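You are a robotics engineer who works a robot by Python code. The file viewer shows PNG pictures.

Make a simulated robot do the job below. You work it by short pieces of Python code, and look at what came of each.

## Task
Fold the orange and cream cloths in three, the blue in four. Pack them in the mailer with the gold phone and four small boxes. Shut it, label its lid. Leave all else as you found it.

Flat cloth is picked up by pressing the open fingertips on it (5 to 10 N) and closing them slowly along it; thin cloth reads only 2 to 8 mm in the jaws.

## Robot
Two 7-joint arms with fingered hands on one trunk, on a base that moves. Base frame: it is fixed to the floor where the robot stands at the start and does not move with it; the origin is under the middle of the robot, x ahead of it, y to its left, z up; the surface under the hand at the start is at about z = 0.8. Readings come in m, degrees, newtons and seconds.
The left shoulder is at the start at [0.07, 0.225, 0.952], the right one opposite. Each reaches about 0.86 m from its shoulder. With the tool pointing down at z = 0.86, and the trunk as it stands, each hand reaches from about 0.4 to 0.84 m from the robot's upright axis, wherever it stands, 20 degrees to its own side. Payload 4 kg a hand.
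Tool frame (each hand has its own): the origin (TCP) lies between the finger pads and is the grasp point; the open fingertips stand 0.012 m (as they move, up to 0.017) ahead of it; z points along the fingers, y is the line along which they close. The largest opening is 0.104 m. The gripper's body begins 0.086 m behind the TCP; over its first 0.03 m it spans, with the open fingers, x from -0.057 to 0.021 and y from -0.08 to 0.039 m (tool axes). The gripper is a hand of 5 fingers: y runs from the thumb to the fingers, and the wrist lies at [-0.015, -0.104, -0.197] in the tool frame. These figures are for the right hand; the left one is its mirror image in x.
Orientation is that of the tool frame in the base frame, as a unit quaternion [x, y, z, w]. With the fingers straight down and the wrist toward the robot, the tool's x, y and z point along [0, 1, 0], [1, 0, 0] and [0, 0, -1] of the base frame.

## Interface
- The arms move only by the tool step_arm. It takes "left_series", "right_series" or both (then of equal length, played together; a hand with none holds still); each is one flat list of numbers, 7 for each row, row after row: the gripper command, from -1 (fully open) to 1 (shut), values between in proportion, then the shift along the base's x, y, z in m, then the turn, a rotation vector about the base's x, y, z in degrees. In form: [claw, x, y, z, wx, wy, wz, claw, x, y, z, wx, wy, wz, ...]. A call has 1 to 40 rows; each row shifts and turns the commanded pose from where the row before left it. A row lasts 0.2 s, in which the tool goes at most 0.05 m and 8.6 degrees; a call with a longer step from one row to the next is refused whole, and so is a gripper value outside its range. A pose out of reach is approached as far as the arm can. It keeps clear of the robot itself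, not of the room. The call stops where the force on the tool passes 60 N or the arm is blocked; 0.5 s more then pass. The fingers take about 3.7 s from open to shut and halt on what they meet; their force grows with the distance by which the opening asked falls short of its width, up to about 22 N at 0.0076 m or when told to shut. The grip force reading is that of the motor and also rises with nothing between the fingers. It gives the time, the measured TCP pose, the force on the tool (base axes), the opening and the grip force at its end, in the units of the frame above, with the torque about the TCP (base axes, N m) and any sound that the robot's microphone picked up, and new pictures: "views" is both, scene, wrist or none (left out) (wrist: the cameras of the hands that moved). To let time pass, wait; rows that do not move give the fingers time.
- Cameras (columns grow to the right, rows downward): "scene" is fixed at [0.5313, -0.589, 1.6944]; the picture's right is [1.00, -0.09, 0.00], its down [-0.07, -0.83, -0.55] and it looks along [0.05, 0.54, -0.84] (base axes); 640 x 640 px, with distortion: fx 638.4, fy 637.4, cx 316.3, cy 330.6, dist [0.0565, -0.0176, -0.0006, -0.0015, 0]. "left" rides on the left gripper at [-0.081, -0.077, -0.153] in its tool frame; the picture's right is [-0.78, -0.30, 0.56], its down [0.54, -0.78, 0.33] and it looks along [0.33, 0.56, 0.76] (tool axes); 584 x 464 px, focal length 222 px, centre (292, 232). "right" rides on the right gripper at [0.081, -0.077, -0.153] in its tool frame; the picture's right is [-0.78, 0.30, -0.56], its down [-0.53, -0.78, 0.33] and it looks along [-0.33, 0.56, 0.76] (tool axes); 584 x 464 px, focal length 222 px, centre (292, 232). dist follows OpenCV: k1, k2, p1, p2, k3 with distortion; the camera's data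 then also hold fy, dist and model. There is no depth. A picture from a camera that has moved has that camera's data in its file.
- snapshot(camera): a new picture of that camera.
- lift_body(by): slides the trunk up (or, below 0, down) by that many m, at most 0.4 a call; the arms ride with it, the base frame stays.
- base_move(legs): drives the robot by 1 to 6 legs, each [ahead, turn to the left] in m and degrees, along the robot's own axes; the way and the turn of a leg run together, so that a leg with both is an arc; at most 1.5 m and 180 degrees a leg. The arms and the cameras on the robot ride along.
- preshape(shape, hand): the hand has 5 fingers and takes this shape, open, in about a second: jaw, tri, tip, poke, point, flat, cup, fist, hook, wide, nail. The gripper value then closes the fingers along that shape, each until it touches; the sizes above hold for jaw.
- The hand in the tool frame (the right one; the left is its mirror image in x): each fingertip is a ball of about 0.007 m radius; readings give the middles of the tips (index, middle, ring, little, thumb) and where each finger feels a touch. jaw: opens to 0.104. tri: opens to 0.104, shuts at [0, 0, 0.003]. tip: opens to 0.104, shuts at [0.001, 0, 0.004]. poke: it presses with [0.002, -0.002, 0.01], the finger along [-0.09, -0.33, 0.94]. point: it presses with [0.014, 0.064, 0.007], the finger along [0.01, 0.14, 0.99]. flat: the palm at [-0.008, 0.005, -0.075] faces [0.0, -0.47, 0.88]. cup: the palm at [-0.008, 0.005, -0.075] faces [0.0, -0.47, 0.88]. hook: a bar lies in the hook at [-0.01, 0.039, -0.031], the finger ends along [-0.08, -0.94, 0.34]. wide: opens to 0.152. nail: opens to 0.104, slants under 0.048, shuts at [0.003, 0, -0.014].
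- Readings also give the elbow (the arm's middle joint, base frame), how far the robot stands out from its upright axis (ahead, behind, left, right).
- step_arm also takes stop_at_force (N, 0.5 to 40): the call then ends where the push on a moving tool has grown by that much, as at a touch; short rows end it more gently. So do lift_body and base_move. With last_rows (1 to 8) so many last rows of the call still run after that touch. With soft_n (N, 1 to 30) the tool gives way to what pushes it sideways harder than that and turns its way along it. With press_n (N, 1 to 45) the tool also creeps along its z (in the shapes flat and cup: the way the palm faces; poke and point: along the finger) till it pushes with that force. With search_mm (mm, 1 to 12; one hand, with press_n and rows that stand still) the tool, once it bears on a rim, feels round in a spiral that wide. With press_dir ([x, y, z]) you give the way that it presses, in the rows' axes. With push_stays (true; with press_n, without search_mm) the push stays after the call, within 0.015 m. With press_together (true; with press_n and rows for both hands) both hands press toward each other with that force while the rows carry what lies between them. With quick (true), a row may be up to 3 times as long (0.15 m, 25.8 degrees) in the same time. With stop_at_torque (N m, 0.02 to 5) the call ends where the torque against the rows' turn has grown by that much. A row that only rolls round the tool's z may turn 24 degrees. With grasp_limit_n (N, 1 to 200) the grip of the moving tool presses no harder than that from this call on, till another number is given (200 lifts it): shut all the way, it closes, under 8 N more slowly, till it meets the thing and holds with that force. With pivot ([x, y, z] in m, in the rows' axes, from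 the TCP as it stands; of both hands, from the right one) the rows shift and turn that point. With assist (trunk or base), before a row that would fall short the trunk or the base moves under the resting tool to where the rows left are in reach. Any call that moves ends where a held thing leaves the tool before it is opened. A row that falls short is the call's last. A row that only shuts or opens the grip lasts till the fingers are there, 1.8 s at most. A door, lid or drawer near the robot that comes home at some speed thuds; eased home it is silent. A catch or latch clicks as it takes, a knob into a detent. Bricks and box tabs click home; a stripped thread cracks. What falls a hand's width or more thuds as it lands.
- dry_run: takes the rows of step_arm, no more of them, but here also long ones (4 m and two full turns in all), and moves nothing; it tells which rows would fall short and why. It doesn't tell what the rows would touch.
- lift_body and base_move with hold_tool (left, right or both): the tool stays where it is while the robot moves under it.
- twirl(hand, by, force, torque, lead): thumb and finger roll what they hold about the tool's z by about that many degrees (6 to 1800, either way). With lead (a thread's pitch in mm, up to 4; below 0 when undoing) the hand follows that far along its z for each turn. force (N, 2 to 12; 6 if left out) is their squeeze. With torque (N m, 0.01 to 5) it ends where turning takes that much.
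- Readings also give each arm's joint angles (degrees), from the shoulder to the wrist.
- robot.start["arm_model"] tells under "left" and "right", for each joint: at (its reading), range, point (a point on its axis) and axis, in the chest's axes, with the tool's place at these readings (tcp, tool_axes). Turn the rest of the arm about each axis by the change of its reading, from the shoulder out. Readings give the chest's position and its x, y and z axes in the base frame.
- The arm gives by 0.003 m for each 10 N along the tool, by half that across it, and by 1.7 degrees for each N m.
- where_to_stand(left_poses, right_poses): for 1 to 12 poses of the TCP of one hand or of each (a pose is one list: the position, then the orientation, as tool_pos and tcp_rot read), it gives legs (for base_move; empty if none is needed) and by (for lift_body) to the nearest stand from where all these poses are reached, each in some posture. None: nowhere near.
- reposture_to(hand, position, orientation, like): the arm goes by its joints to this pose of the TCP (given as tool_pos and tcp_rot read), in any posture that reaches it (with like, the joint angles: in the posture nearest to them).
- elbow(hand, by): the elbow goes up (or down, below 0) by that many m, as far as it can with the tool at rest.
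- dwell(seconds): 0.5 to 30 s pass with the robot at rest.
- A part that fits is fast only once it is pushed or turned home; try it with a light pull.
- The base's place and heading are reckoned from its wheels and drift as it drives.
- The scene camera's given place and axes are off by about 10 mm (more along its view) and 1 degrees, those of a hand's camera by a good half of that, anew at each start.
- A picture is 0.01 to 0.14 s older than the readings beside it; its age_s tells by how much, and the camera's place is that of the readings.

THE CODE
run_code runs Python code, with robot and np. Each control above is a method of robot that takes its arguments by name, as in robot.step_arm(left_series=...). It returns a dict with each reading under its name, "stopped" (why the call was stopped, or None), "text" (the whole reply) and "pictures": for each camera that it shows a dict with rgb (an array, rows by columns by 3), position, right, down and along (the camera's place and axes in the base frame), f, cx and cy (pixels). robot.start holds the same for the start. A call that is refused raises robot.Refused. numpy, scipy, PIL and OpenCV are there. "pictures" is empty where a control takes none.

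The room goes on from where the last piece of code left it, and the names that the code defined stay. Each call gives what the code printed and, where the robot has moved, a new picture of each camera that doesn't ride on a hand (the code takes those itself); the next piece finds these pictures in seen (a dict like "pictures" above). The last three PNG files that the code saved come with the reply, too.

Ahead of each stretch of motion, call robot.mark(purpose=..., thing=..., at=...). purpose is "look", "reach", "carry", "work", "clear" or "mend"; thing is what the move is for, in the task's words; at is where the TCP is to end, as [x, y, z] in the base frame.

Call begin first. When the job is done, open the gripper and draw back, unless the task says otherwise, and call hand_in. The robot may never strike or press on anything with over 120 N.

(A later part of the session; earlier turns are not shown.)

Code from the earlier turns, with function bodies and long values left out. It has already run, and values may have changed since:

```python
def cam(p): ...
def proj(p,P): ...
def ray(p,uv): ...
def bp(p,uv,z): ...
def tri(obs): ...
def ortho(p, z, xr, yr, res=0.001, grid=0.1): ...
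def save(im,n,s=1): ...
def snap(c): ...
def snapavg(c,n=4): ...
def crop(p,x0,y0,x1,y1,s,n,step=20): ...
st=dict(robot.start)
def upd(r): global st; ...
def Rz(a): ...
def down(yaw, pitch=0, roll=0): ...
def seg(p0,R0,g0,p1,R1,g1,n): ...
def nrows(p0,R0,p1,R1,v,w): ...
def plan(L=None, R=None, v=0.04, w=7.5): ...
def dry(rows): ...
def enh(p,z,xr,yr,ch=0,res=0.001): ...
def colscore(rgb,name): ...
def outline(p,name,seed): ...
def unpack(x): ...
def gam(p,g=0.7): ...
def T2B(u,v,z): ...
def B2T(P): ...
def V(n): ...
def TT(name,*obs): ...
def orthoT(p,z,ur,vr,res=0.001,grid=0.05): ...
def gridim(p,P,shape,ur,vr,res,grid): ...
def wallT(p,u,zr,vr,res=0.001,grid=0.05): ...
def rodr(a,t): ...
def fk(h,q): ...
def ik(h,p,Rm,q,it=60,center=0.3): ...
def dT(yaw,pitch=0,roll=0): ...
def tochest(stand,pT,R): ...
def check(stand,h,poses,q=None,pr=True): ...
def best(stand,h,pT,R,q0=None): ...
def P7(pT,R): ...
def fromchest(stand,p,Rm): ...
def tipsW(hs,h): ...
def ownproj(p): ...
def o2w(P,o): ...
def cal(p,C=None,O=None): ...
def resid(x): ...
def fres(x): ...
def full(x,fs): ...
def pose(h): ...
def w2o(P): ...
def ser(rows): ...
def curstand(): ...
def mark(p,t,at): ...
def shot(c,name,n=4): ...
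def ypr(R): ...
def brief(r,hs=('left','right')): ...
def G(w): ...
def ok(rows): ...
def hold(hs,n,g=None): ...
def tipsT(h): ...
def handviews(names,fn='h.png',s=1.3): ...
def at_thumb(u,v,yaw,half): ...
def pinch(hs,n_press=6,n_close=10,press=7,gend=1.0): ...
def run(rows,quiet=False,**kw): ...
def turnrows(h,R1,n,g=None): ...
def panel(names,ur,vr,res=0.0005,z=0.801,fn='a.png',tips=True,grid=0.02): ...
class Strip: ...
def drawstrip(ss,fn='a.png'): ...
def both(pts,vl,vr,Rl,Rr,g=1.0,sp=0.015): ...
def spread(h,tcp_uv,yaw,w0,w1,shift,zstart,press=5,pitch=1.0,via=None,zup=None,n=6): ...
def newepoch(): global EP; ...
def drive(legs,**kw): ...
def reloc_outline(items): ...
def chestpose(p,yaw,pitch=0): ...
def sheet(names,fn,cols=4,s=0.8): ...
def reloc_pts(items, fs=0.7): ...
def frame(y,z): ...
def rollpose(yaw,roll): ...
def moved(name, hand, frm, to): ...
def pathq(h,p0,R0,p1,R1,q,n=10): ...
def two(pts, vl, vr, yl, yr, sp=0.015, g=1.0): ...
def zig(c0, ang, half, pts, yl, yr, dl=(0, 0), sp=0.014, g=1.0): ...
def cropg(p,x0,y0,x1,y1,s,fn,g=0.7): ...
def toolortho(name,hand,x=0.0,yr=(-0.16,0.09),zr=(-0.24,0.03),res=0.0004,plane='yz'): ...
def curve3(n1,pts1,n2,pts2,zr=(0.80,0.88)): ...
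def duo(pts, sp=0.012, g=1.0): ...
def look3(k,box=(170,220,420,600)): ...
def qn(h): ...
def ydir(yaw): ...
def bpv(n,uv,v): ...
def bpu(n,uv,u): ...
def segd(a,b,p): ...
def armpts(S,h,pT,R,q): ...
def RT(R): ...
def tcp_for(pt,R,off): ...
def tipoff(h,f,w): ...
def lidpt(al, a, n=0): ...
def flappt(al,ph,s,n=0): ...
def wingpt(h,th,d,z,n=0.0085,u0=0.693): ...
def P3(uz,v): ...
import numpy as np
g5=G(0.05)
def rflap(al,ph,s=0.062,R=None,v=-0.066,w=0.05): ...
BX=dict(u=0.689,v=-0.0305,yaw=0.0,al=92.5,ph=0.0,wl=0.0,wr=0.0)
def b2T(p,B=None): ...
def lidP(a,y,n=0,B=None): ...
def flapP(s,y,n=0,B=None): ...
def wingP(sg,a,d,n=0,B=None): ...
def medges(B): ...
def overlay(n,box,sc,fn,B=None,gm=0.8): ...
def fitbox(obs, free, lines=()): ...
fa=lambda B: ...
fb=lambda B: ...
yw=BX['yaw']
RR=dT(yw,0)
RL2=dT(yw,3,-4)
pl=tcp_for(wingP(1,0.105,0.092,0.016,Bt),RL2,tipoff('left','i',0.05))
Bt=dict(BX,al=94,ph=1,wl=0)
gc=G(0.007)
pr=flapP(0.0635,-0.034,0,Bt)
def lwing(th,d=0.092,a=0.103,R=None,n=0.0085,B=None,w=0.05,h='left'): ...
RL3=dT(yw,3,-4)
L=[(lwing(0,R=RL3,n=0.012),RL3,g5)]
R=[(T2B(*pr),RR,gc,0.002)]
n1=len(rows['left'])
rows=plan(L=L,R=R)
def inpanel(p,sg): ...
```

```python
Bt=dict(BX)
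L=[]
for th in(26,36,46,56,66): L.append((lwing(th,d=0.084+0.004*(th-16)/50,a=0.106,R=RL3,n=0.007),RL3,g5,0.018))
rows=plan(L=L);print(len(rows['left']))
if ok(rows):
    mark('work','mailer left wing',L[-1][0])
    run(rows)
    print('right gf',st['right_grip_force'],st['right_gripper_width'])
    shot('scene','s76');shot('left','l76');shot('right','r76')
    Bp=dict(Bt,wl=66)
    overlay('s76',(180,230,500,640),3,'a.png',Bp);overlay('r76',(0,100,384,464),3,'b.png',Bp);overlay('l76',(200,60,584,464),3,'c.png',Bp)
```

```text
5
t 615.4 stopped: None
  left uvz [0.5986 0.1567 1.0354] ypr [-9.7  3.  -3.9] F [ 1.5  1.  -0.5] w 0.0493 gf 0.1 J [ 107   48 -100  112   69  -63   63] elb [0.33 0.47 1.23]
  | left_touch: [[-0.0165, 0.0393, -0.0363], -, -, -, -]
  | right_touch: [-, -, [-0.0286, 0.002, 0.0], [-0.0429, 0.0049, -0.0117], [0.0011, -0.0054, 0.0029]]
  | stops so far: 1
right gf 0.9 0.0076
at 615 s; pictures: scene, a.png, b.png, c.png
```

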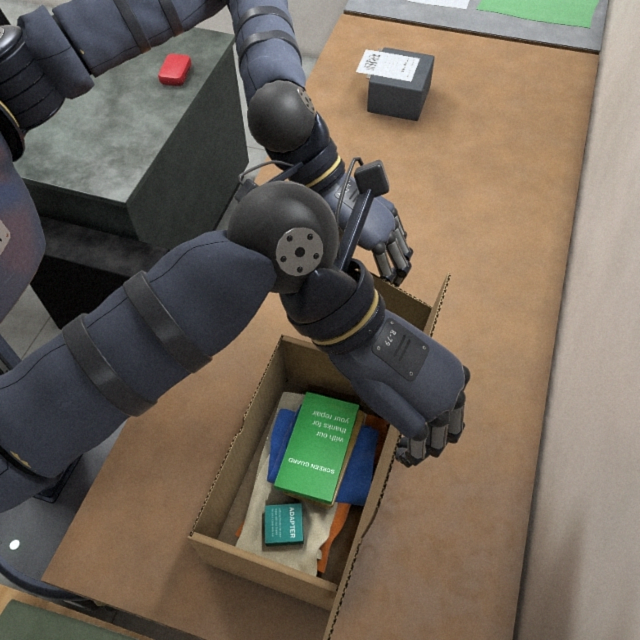

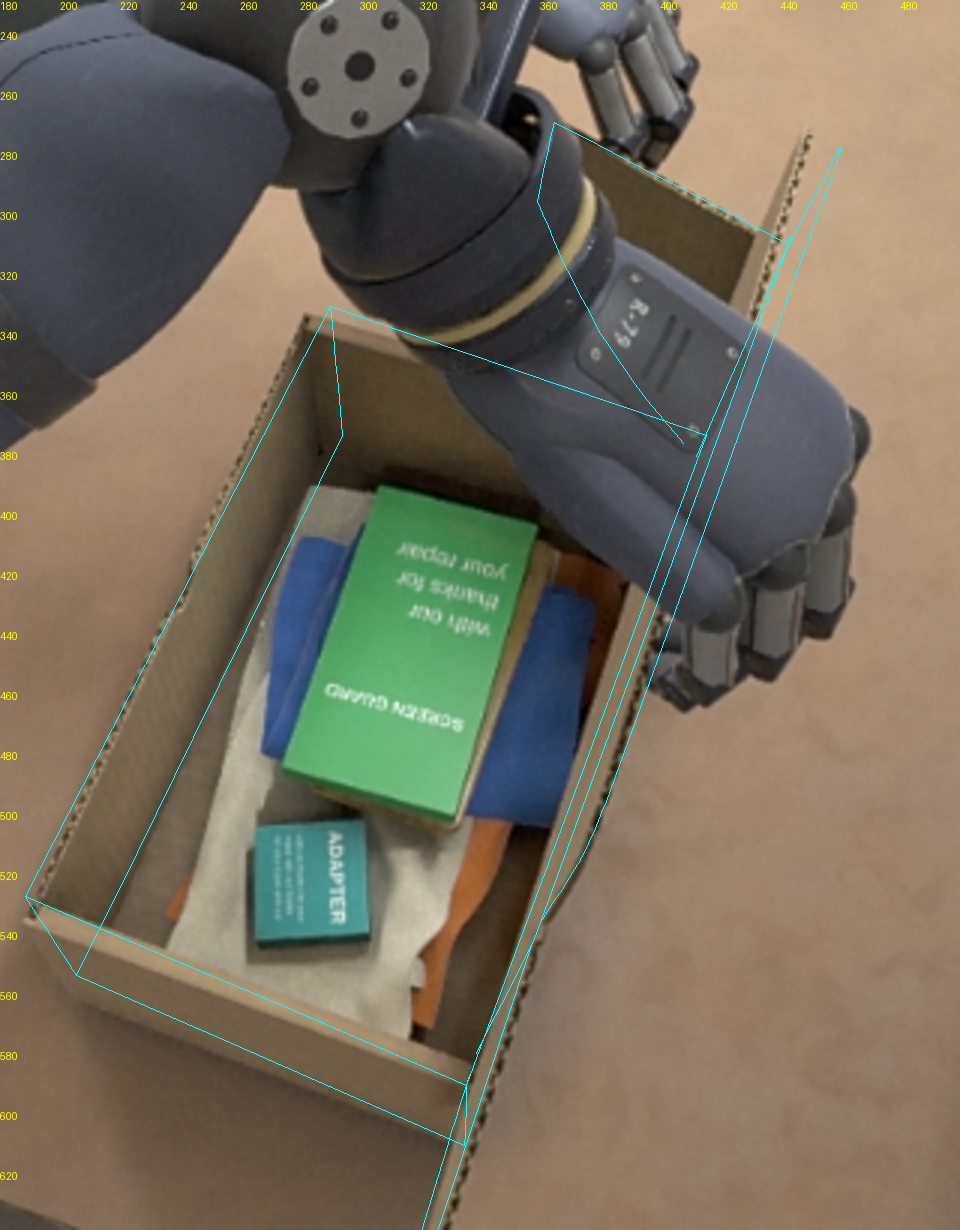

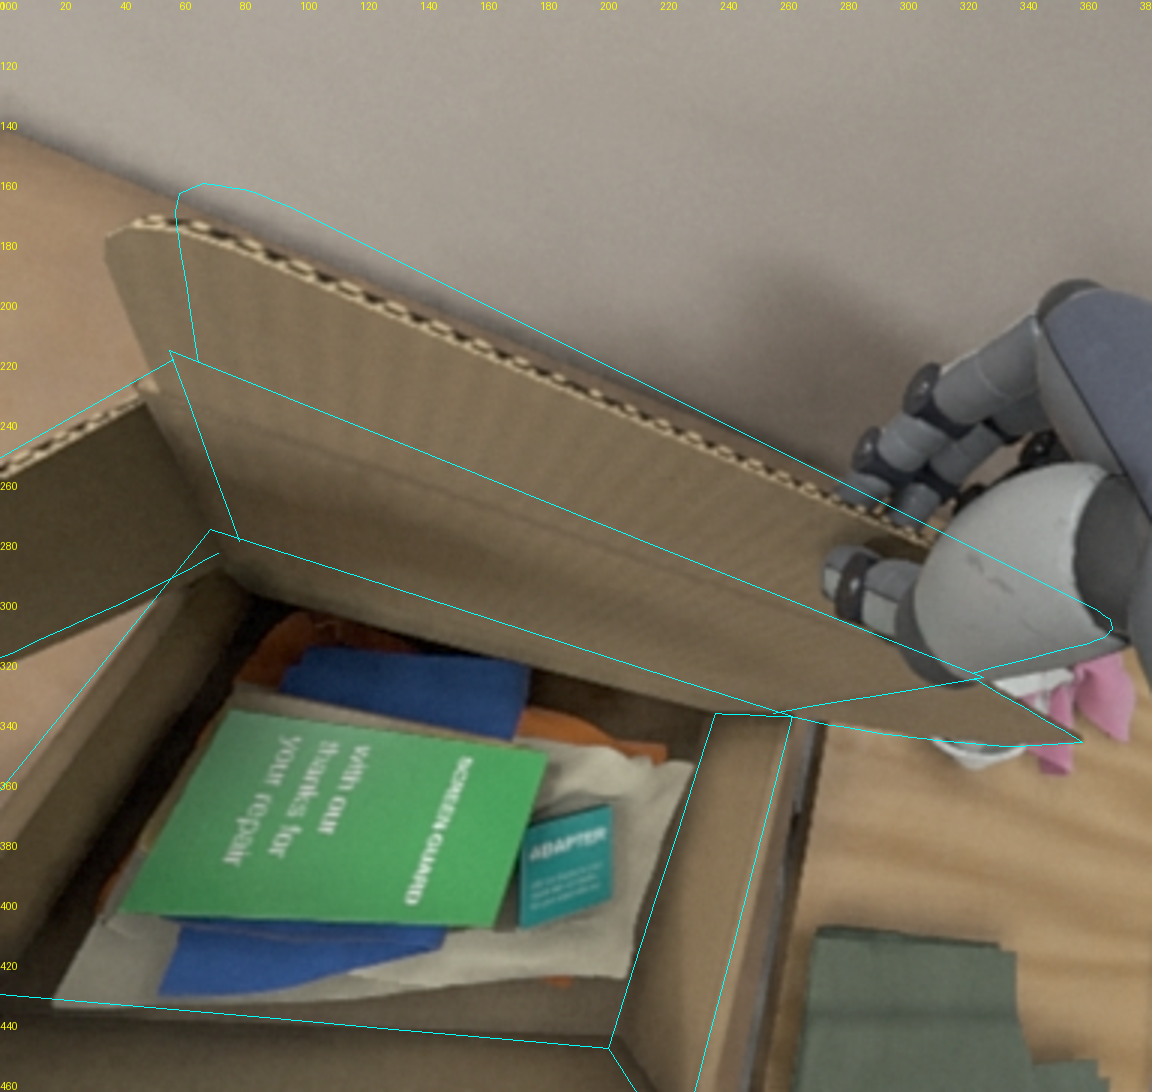

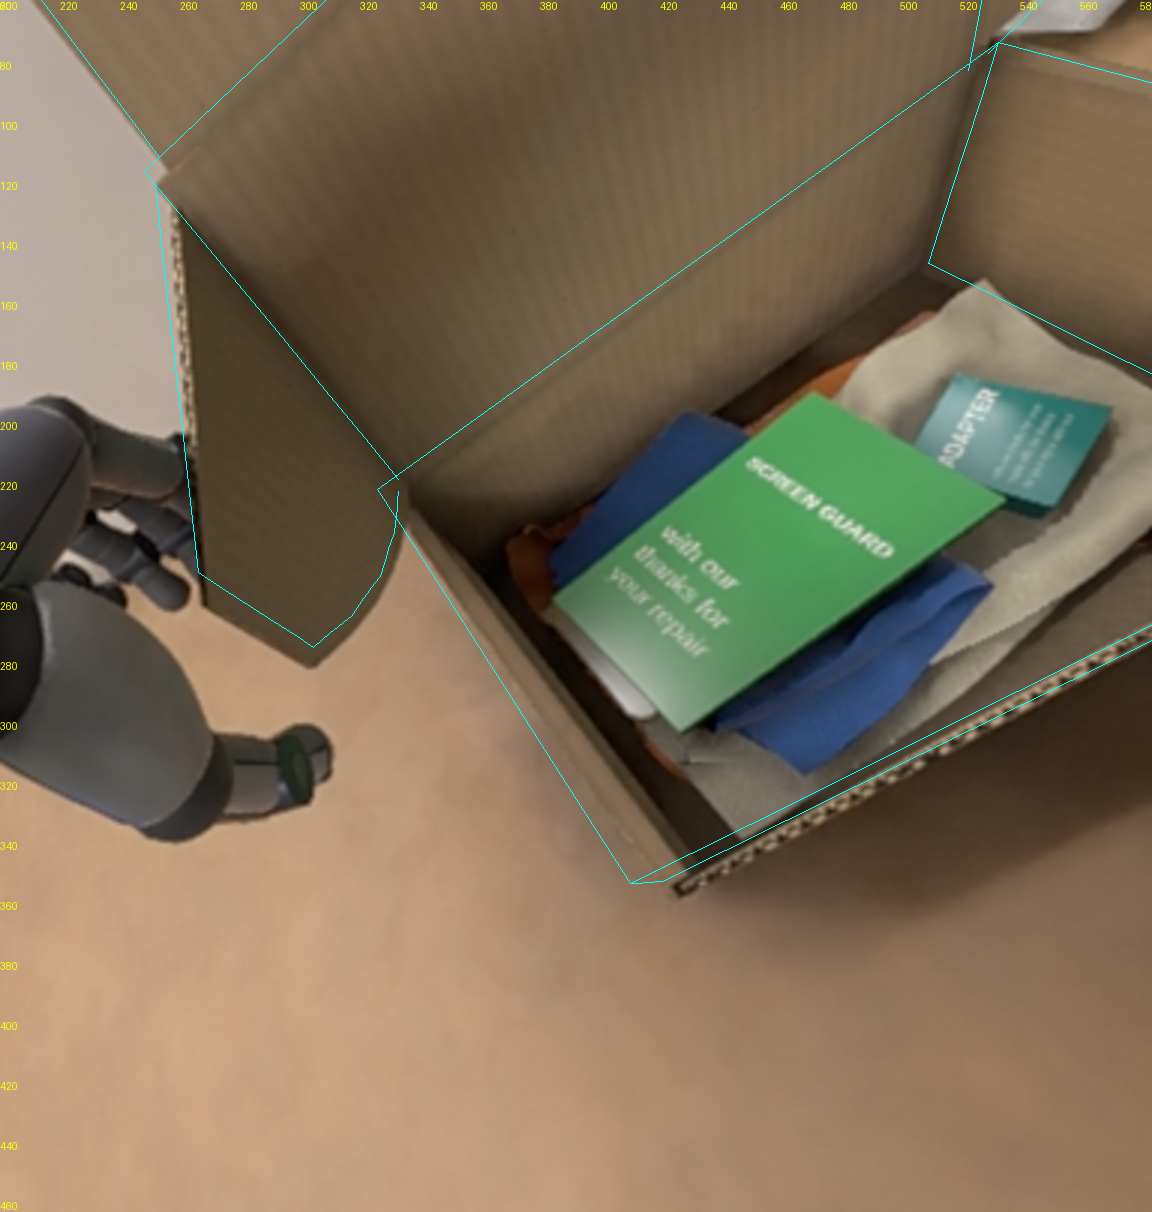

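```python
BX.update(wl=62,yaw=-2)
fitbox([('s76','FL',(279.3,333)),('s76','FR',(186,537.5)),('s76','FRb',(202,562)),
 ('r76','cL',(45,225)),('r76','wRt',(358,346)),('l76','cL',(249.5,119.5)),('l76','wLb',(301.3,280.5)),('l76','wLt',(265,260)),('l76','FL',(422.5,356.5)),('l76','BR',(528,71))],['u','v','yaw','al','ph','wl','wr'],
 [('r76',fa,fb,(140,196)),('r76',fa,fb,(240,245.5))])
print(np.array([inpanel(t,1) for t in tipsT('left')]).round(4))
Bt=dict(BX);RL4=dT(yw,5,-7)
L=[]
for th in(75,85,95,104,112): L.append((lwing(th,d=0.088,a=0.106,R=RL4,n=0.008),RL4,g5,0.018))
rows=plan(L=L);print(len(rows['left']))
if ok(rows):
    mark('work','mailer left wing',L[-1][0])
    run(rows)
    print('right gf',st['right_grip_force'],st['right_gripper_width'])
    shot('scene','s77');shot('left','l77');shot('right','r77')
    Bp=dict(Bt,wl=112)
    overlay('s77',(180,230,500,640),3,'a.png',Bp);overlay('r77',(0,100,384,464),3,'b.png',Bp);overlay('l77',(200,60,584,464),3,'c.png',Bp)
```

```text
{'u': 0.683, 'v': -0.0392, 'yaw': -1.8506, 'al': 94.4935, 'ph': -4.141, 'wl': 60.9395, 'wr': 0.7809} res [ 3.6  1.8  2.5 -1.1  3.6  0.1  2.3  0.4  2.9 -0.   0.2  0.5  1.6  2.1 -0.9 -0.   0.   1.2  0.5  1.3 -1.2  2.8]
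[[ 0.1061  0.0829  0.007 ]
 [ 0.1051  0.0875  0.0222]
 [ 0.1087  0.0925  0.0372]
 [ 0.1204  0.0986  0.0535]
 [ 0.0983  0.1441 -0.0115]]
6
t 617.2 stopped: None
  left uvz [0.579  0.0858 1.0352] ypr [-9.6  4.9 -7. ] F [-1.8  1.  -0.3] w 0.0493 gf 0.0 J [106  40 -99 115  64 -65  77] elb [0.36 0.43 1.24]
  | left_touch: [[-0.0137, 0.0416, -0.0102], -, -, -, -]
  | right_touch: [-, -, [-0.0295, 0.0013, -0.0002], [-0.0423, 0.0049, -0.012], [0.0014, -0.0076, 0.0039]]
  | stops so far: 1
right gf 0.3 0.0064
at 617 s; pictures: scene, a.png, b.png, c.png
```

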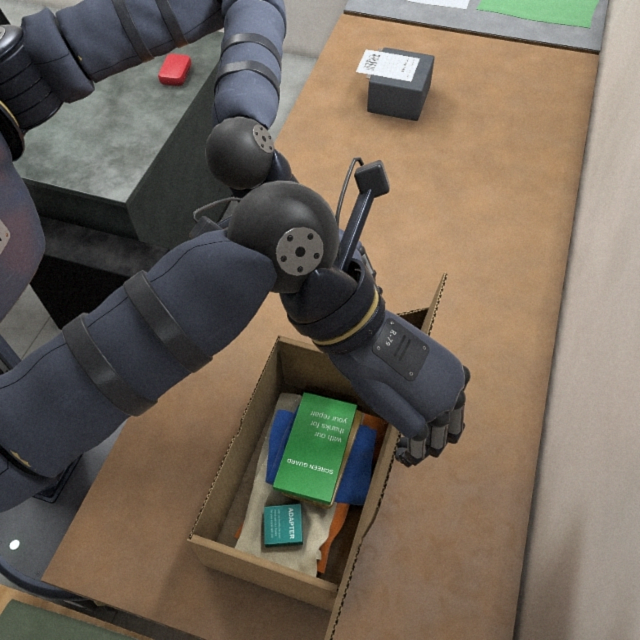

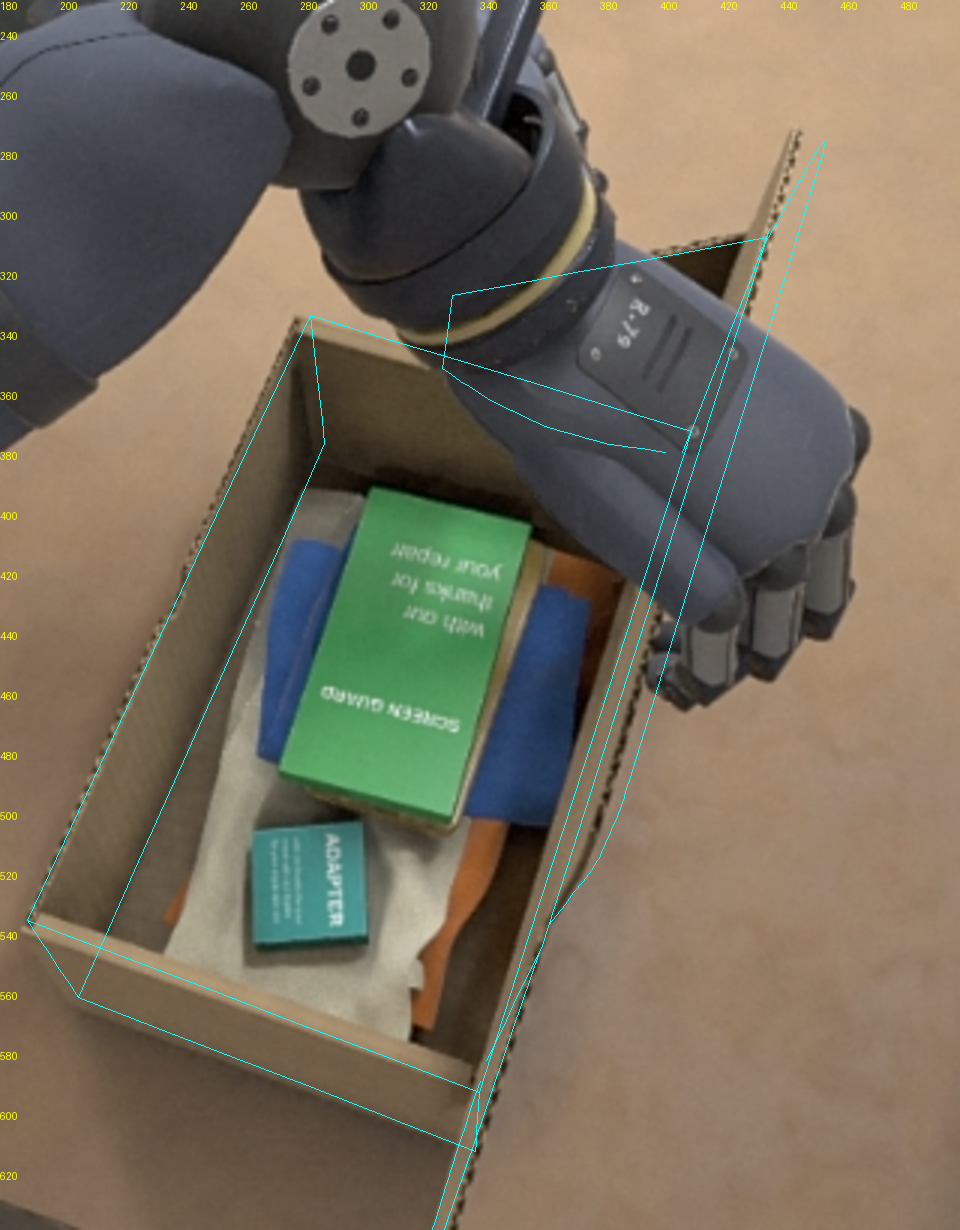

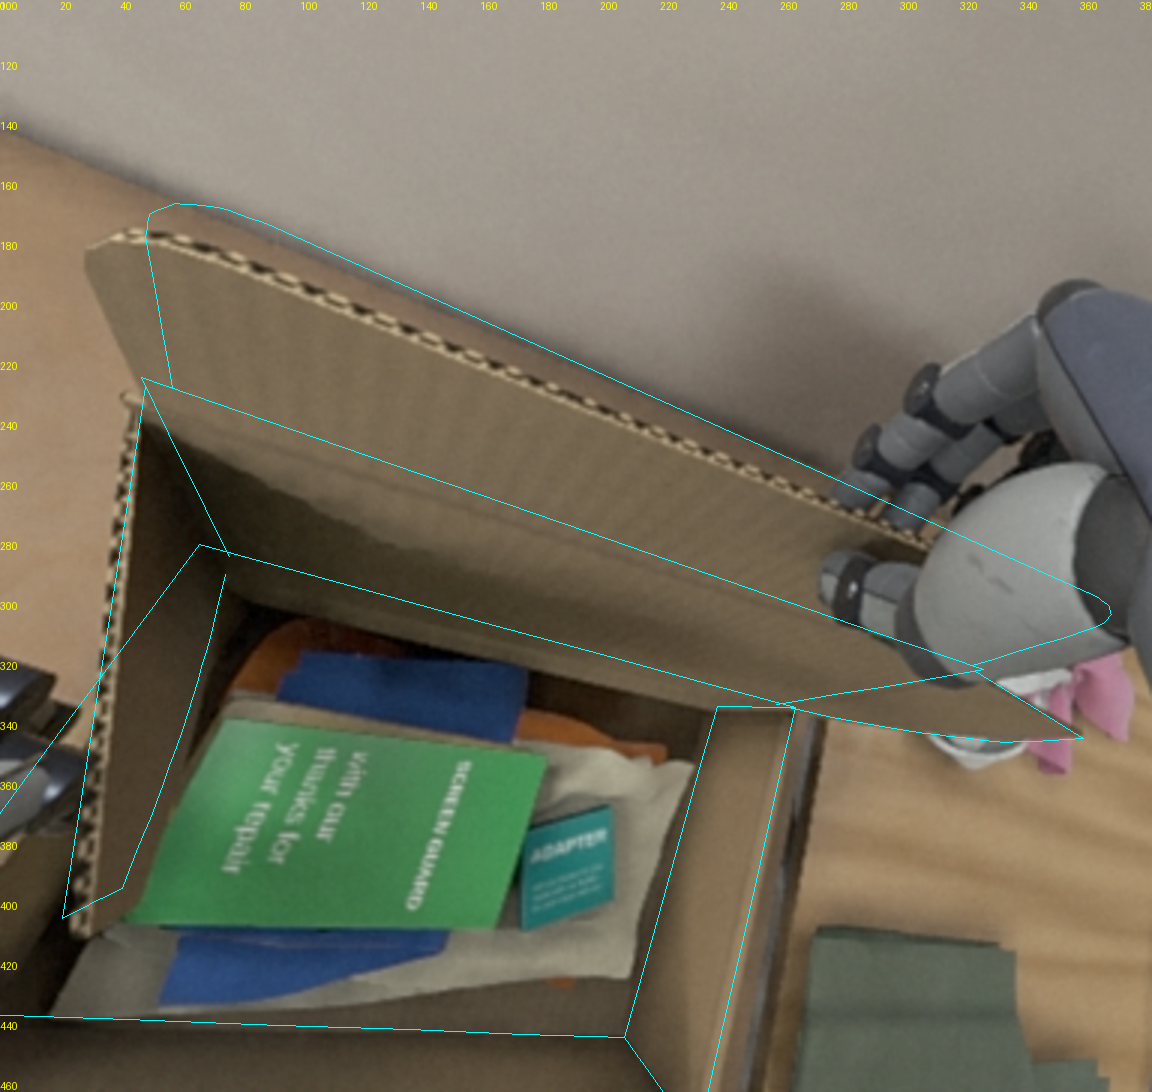

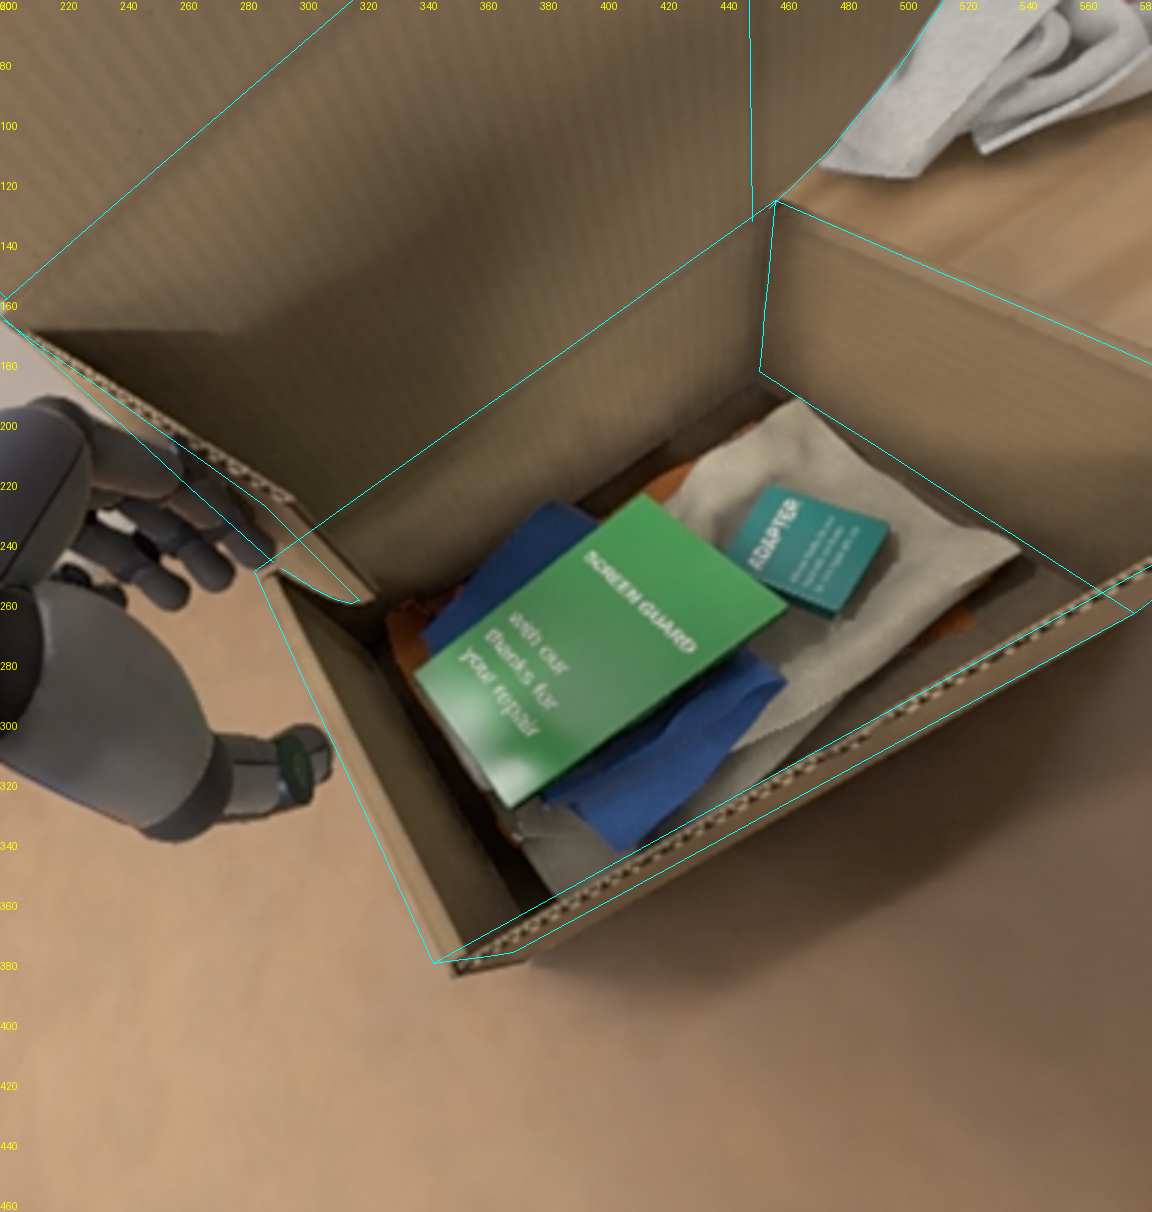

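```python
L=[]
for th in(100,90,80): L.append((lwing(th,d=0.088+(112-th)*0.0002,a=0.106,R=RL4,n=0.008),RL4,g5,0.02))
rows=plan(L=L);print(len(rows['left']))
if ok(rows):
    mark('clear','mailer left wing',L[-1][0])
    run(rows)
    shot('scene','s78');shot('left','l78');shot('right','r78')
    BX.update(u=0.680,yaw=-1.2,al=95,ph=-3)
    Bp=dict(BX,wl=85)
    overlay('s78',(180,230,500,640),3,'a.png',Bp);overlay('r78',(0,100,384,464),3,'b.png',Bp);overlay('l78',(200,60,584,464),3,'c.png',Bp)
```

```text
3
t 618.2 stopped: None
  left uvz [0.5749 0.1366 1.0354] ypr [-9.7  5.1 -6.9] F [-0.1 -2.2 -0.3] w 0.0503 gf 0.0 J [ 107   50 -100  118   65  -63   71] elb [0.33 0.47 1.23]
  | left_touch: [[-0.0145, 0.0387, -0.0114], -, -, -, -]
  | right_touch: [-, -, [-0.0293, 0.0015, 0.0003], [-0.042, 0.0044, -0.0126], [0.0007, -0.0076, 0.0042]]
  | stops so far: 1
at 618 s; pictures: scene, a.png, b.png, c.png
```

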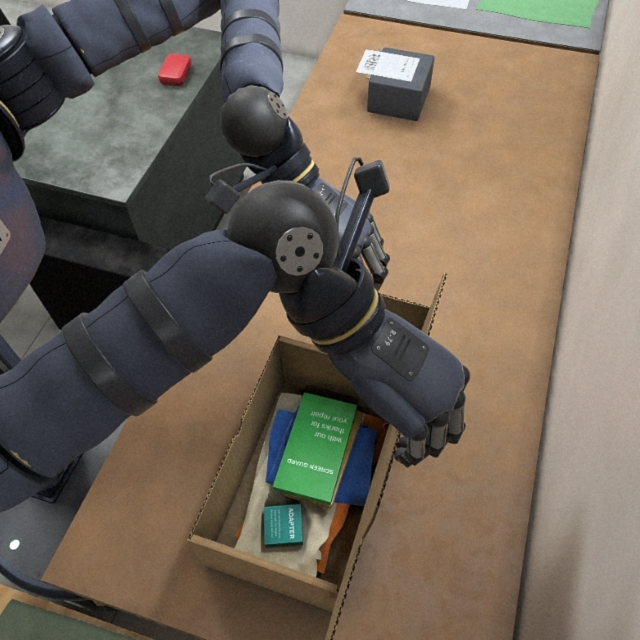

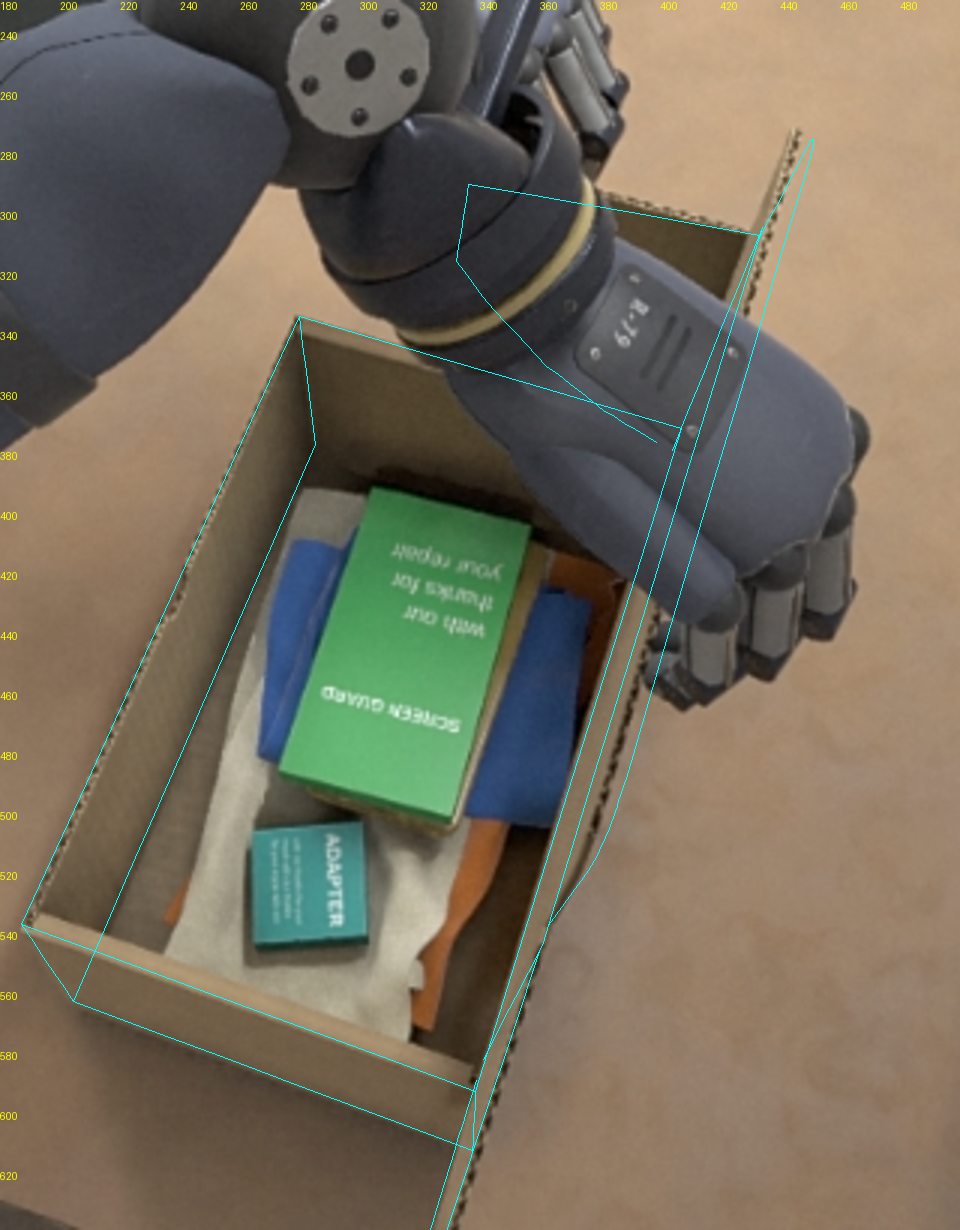

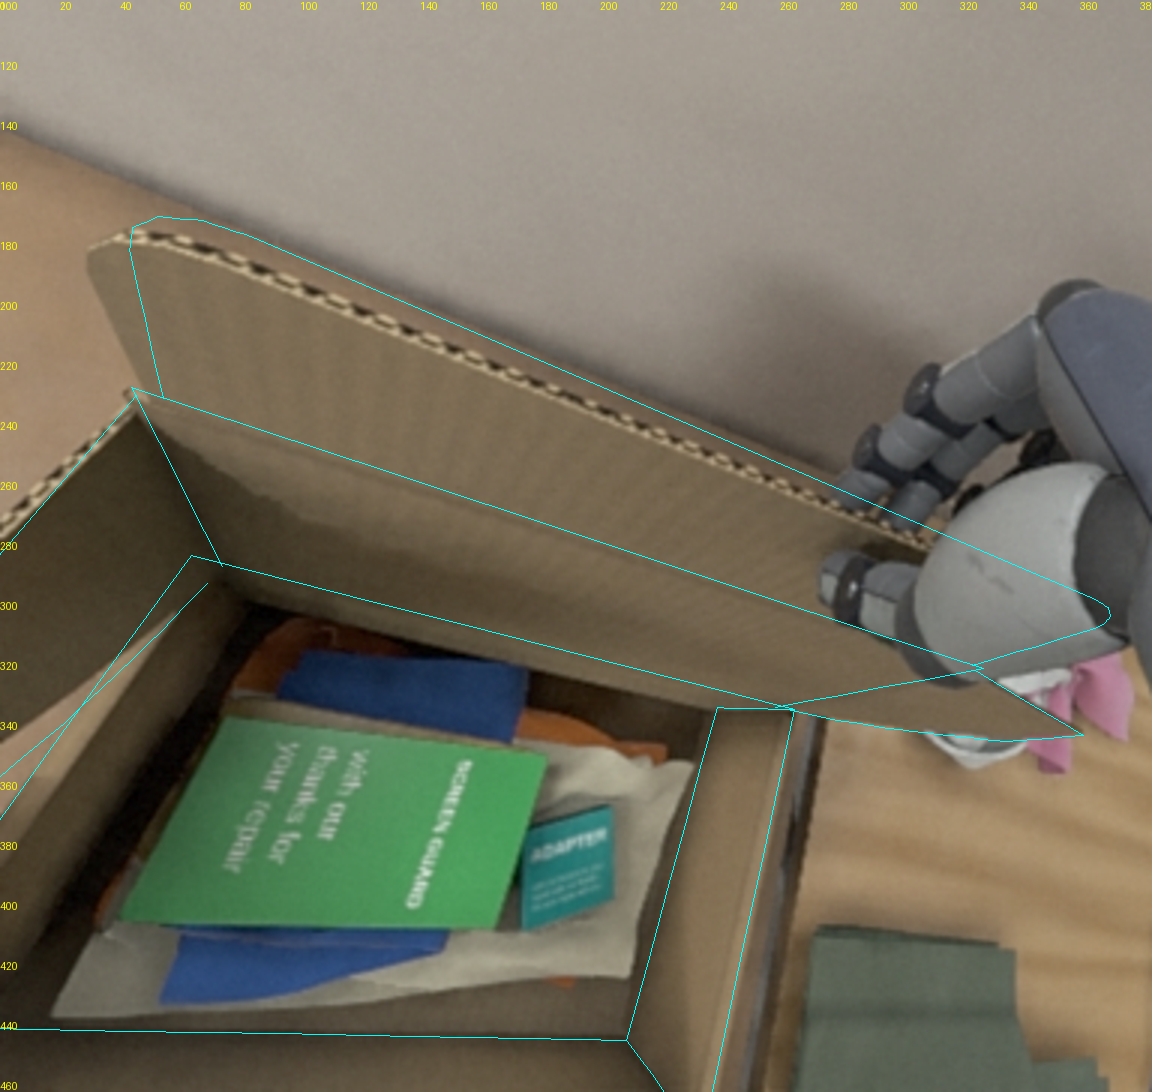

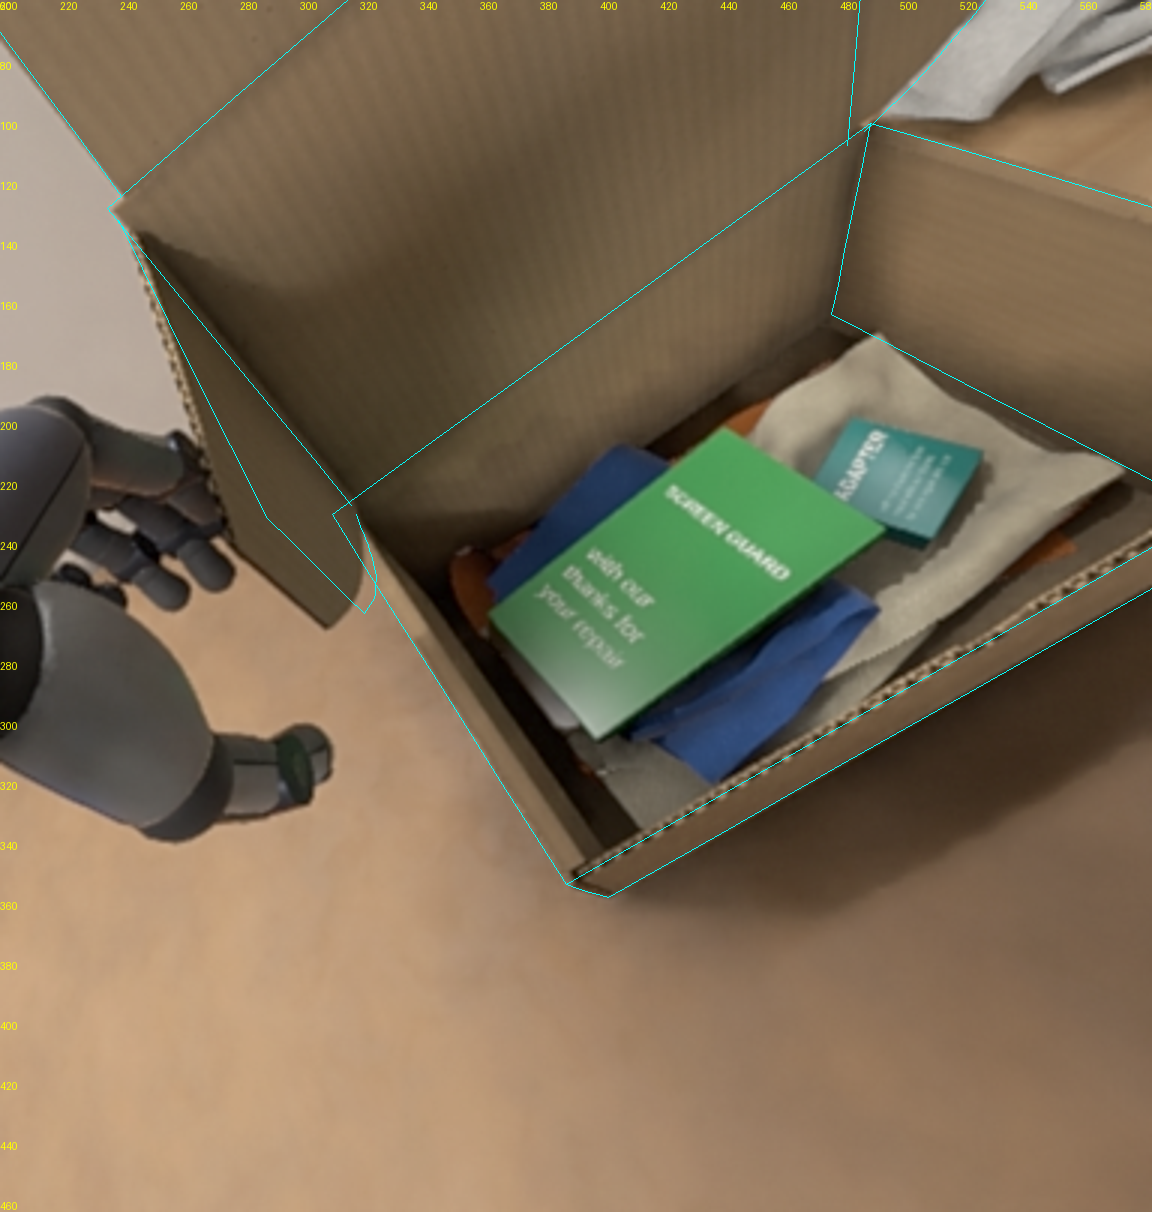

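```python
S=curstand();print(np.round(S,3))
Bt=dict(BX,al=94,ph=0)
w9=0.095
for yw2,pt in[(-15,64),(-25,64)]:
    Rs=dT(yw2,pt)
    ps=tcp_for(lidP(0.128,-0.068,-0.0085,Bt),Rs,tipoff('left','m',w9));print(ps)
    path=[(np.array([0.555,0.135,1.075]),dT(-10,14,-5)),(np.array([0.545,0.08,1.08]),dT(-13,28,-3)),(np.array([0.56,0.0,1.05]),dT((yw2-13)/2,46)),(ps+[-0.04,0.015,0.005],dT(yw2,pt-4)),(ps,Rs)]
    check(S,'left',path,qn('left'))
    M=RT(Rs)
    for nm,o in[('thumb',[0,-0.056,0.003]),('heel',[0.02,-0.09,-0.12]),('cam',[-0.081,-0.077,-0.153]),('knuckle',[0.011,0.072,-0.03]),('mcp',[0.011,0.045,-0.075]),('little',[0.043,0.053,-0.017]),('ring',[0.028,0.056,0.0]),('index',[-0.006,0.055,0.004])]: print('  ',nm,(ps+M.apply(o)).round(3))
```

```text
[ 0.032  0.014 -0.629  1.164]
[ 0.6496 -0.1107  1.0031]
left [0.555 0.135 1.075] m 17 j4 q [107.  52. -94. 127.  57. -69.  76.] elb [0.32 0.48 1.23] wr [0.41 0.19 1.24] wr_c [0.38 0.18 0.07]
left [0.545 0.08  1.08 ] m 9 j4 q [102.  45. -94. 135.  34. -76.  90.] elb [0.35 0.45 1.22] wr [0.37 0.14 1.2 ] wr_c [0.34 0.13 0.04]
left [0.56 0.   1.05] m 14 j4 q [ 86.  28. -97. 130.  -2. -88.  94.] elb [0.41 0.37 1.14] wr [0.36 0.07 1.11] wr_c [ 0.32  0.06 -0.05]
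left [ 0.61  -0.096  1.008] m 36 j2 q [ 66.  13. -93. 105. -32. -79.  92.] elb [0.4  0.29 1.03] wr [ 0.4  -0.02  1.02] wr_c [ 0.37 -0.03 -0.15]
left [ 0.65  -0.111  1.003] m 32 j2 q [ 60.   9. -86.  94. -41. -70.  93.] elb [0.39 0.27 1.  ] wr [ 0.44 -0.04  1.  ] wr_c [ 0.41 -0.05 -0.17]
   thumb [ 0.629 -0.105  0.951]
   heel [ 0.513 -0.053  0.975]
   cam [ 0.463 -0.145  1.001]
   knuckle [ 0.657 -0.101  1.081]
   mcp [ 0.606 -0.088  1.076]
   little [ 0.668 -0.071  1.058]
   ring [ 0.681 -0.09   1.053]
   index [ 0.675 -0.124  1.051]
[ 0.6495 -0.1055  1.0031]
left [0.555 0.135 1.075] m 17 j4 q [107.  52. -94. 127.  57. -69.  76.] elb [0.32 0.48 1.23] wr [0.41 0.19 1.24] wr_c [0.38 0.18 0.07]
left [0.545 0.08  1.08 ] m 9 j4 q [102.  45. -94. 135.  34. -76.  90.] elb [0.35 0.45 1.22] wr [0.37 0.14 1.2 ] wr_c [0.34 0.13 0.04]
left [0.56 0.   1.05] m 13 j4 q [ 85.  32. -96. 131.  -3. -80.  93.] elb [0.4  0.39 1.14] wr [0.36 0.08 1.11] wr_c [ 0.33  0.07 -0.05]
left [ 0.609 -0.091  1.008] m 36 j4 q [ 67.  20. -93. 108. -33. -66.  97.] elb [0.4  0.33 1.04] wr [0.41 0.02 1.02] wr_c [ 0.38  0.01 -0.15]
left [ 0.649 -0.106  1.003] m 39 j2 q [ 62.  16. -87.  97. -41. -58.  99.] elb [0.39 0.31 1.01] wr [0.45 0.   1.  ] wr_c [ 0.42 -0.01 -0.17]
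   thumb [ 0.63  -0.096  0.951]
   heel [ 0.524 -0.025  0.975]
   cam [ 0.46  -0.107  1.001]
   knuckle [ 0.658 -0.098  1.081]
   mcp [ 0.611 -0.075  1.076]
   little [ 0.675 -0.07   1.058]
   ring [ 0.684 -0.091  1.053]
   index [ 0.672 -0.123  1.051]
at 618 s; pictures: none, as the robot has not moved
```

```python
Rs=dT(-18,64)
ps=tcp_for(lidP(0.128,-0.04,-0.0085,Bt),Rs,tipoff('left','m',w9));print(ps)
RR=dT(BX['yaw'],0)
def rfl(ph,s=0.063,y=-0.03,R=None,w=0.05,B=None,n=0.0085):
    R=RR if R is None else R;B=Bt if B is None else B
    return T2B(*tcp_for(flapP(s,y,n,dict(B,ph=ph)),R,tipoff('right','i',w)))
p0,R0=pose('right');pe=rfl(-3,n=0.011);print(B2T(pe))
L=[(T2B(0.552,0.137,1.088),dT(-10,14,-5),G(0.056),0.02),(T2B(0.548,0.07,1.088),dT(-13,30,-3),G(0.07)),(T2B(0.565,0.0,1.052),dT(-16,47),G(0.084))]
R=[(p0+(pe-p0)*f,dT(-9.7+8.5*f,0),G(0.007+0.043*f)) for f in(0.33,0.67,1.0)]
rows=plan(L=L,R=R);print(len(rows['left']))
if ok(rows):
    mark('reach','mailer lid',T2B(*ps))
    run(rows)
    shot('scene','s79');shot('left','l79');shot('right','r79')
    Bp=dict(BX,wl=65,al=93,ph=0)
    overlay('s79',(180,230,500,640),3,'a.png',Bp);overlay('r79',(0,100,384,464),3,'b.png',Bp);overlay('l79',(0,0,584,464),2,'c.png',Bp)
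```

```text
[ 0.6501 -0.0812  1.0031]
[ 0.6785 -0.0752  1.1687]
9
t 620.6 stopped: None
  left uvz [ 0.565  -0.0009  1.0515] ypr [-16.1  46.8  -0. ] F [-3.2 -1.3 -1.4] w 0.0847 gf 0.1 J [  97   27 -108  129    0  -85  105] elb [0.41 0.37 1.19]
  right uvz [ 0.6782 -0.0756  1.1689] ypr [-1.4  0.1 -0.3] F [ 0.  -0.1  0. ] w 0.0489 gf 0.1 J [111  22 -86  76  76 -84  54] elb [ 0.39 -0.32  1.28]
  | stops so far: 1
at 621 s; pictures: scene, a.png, b.png, c.png
```

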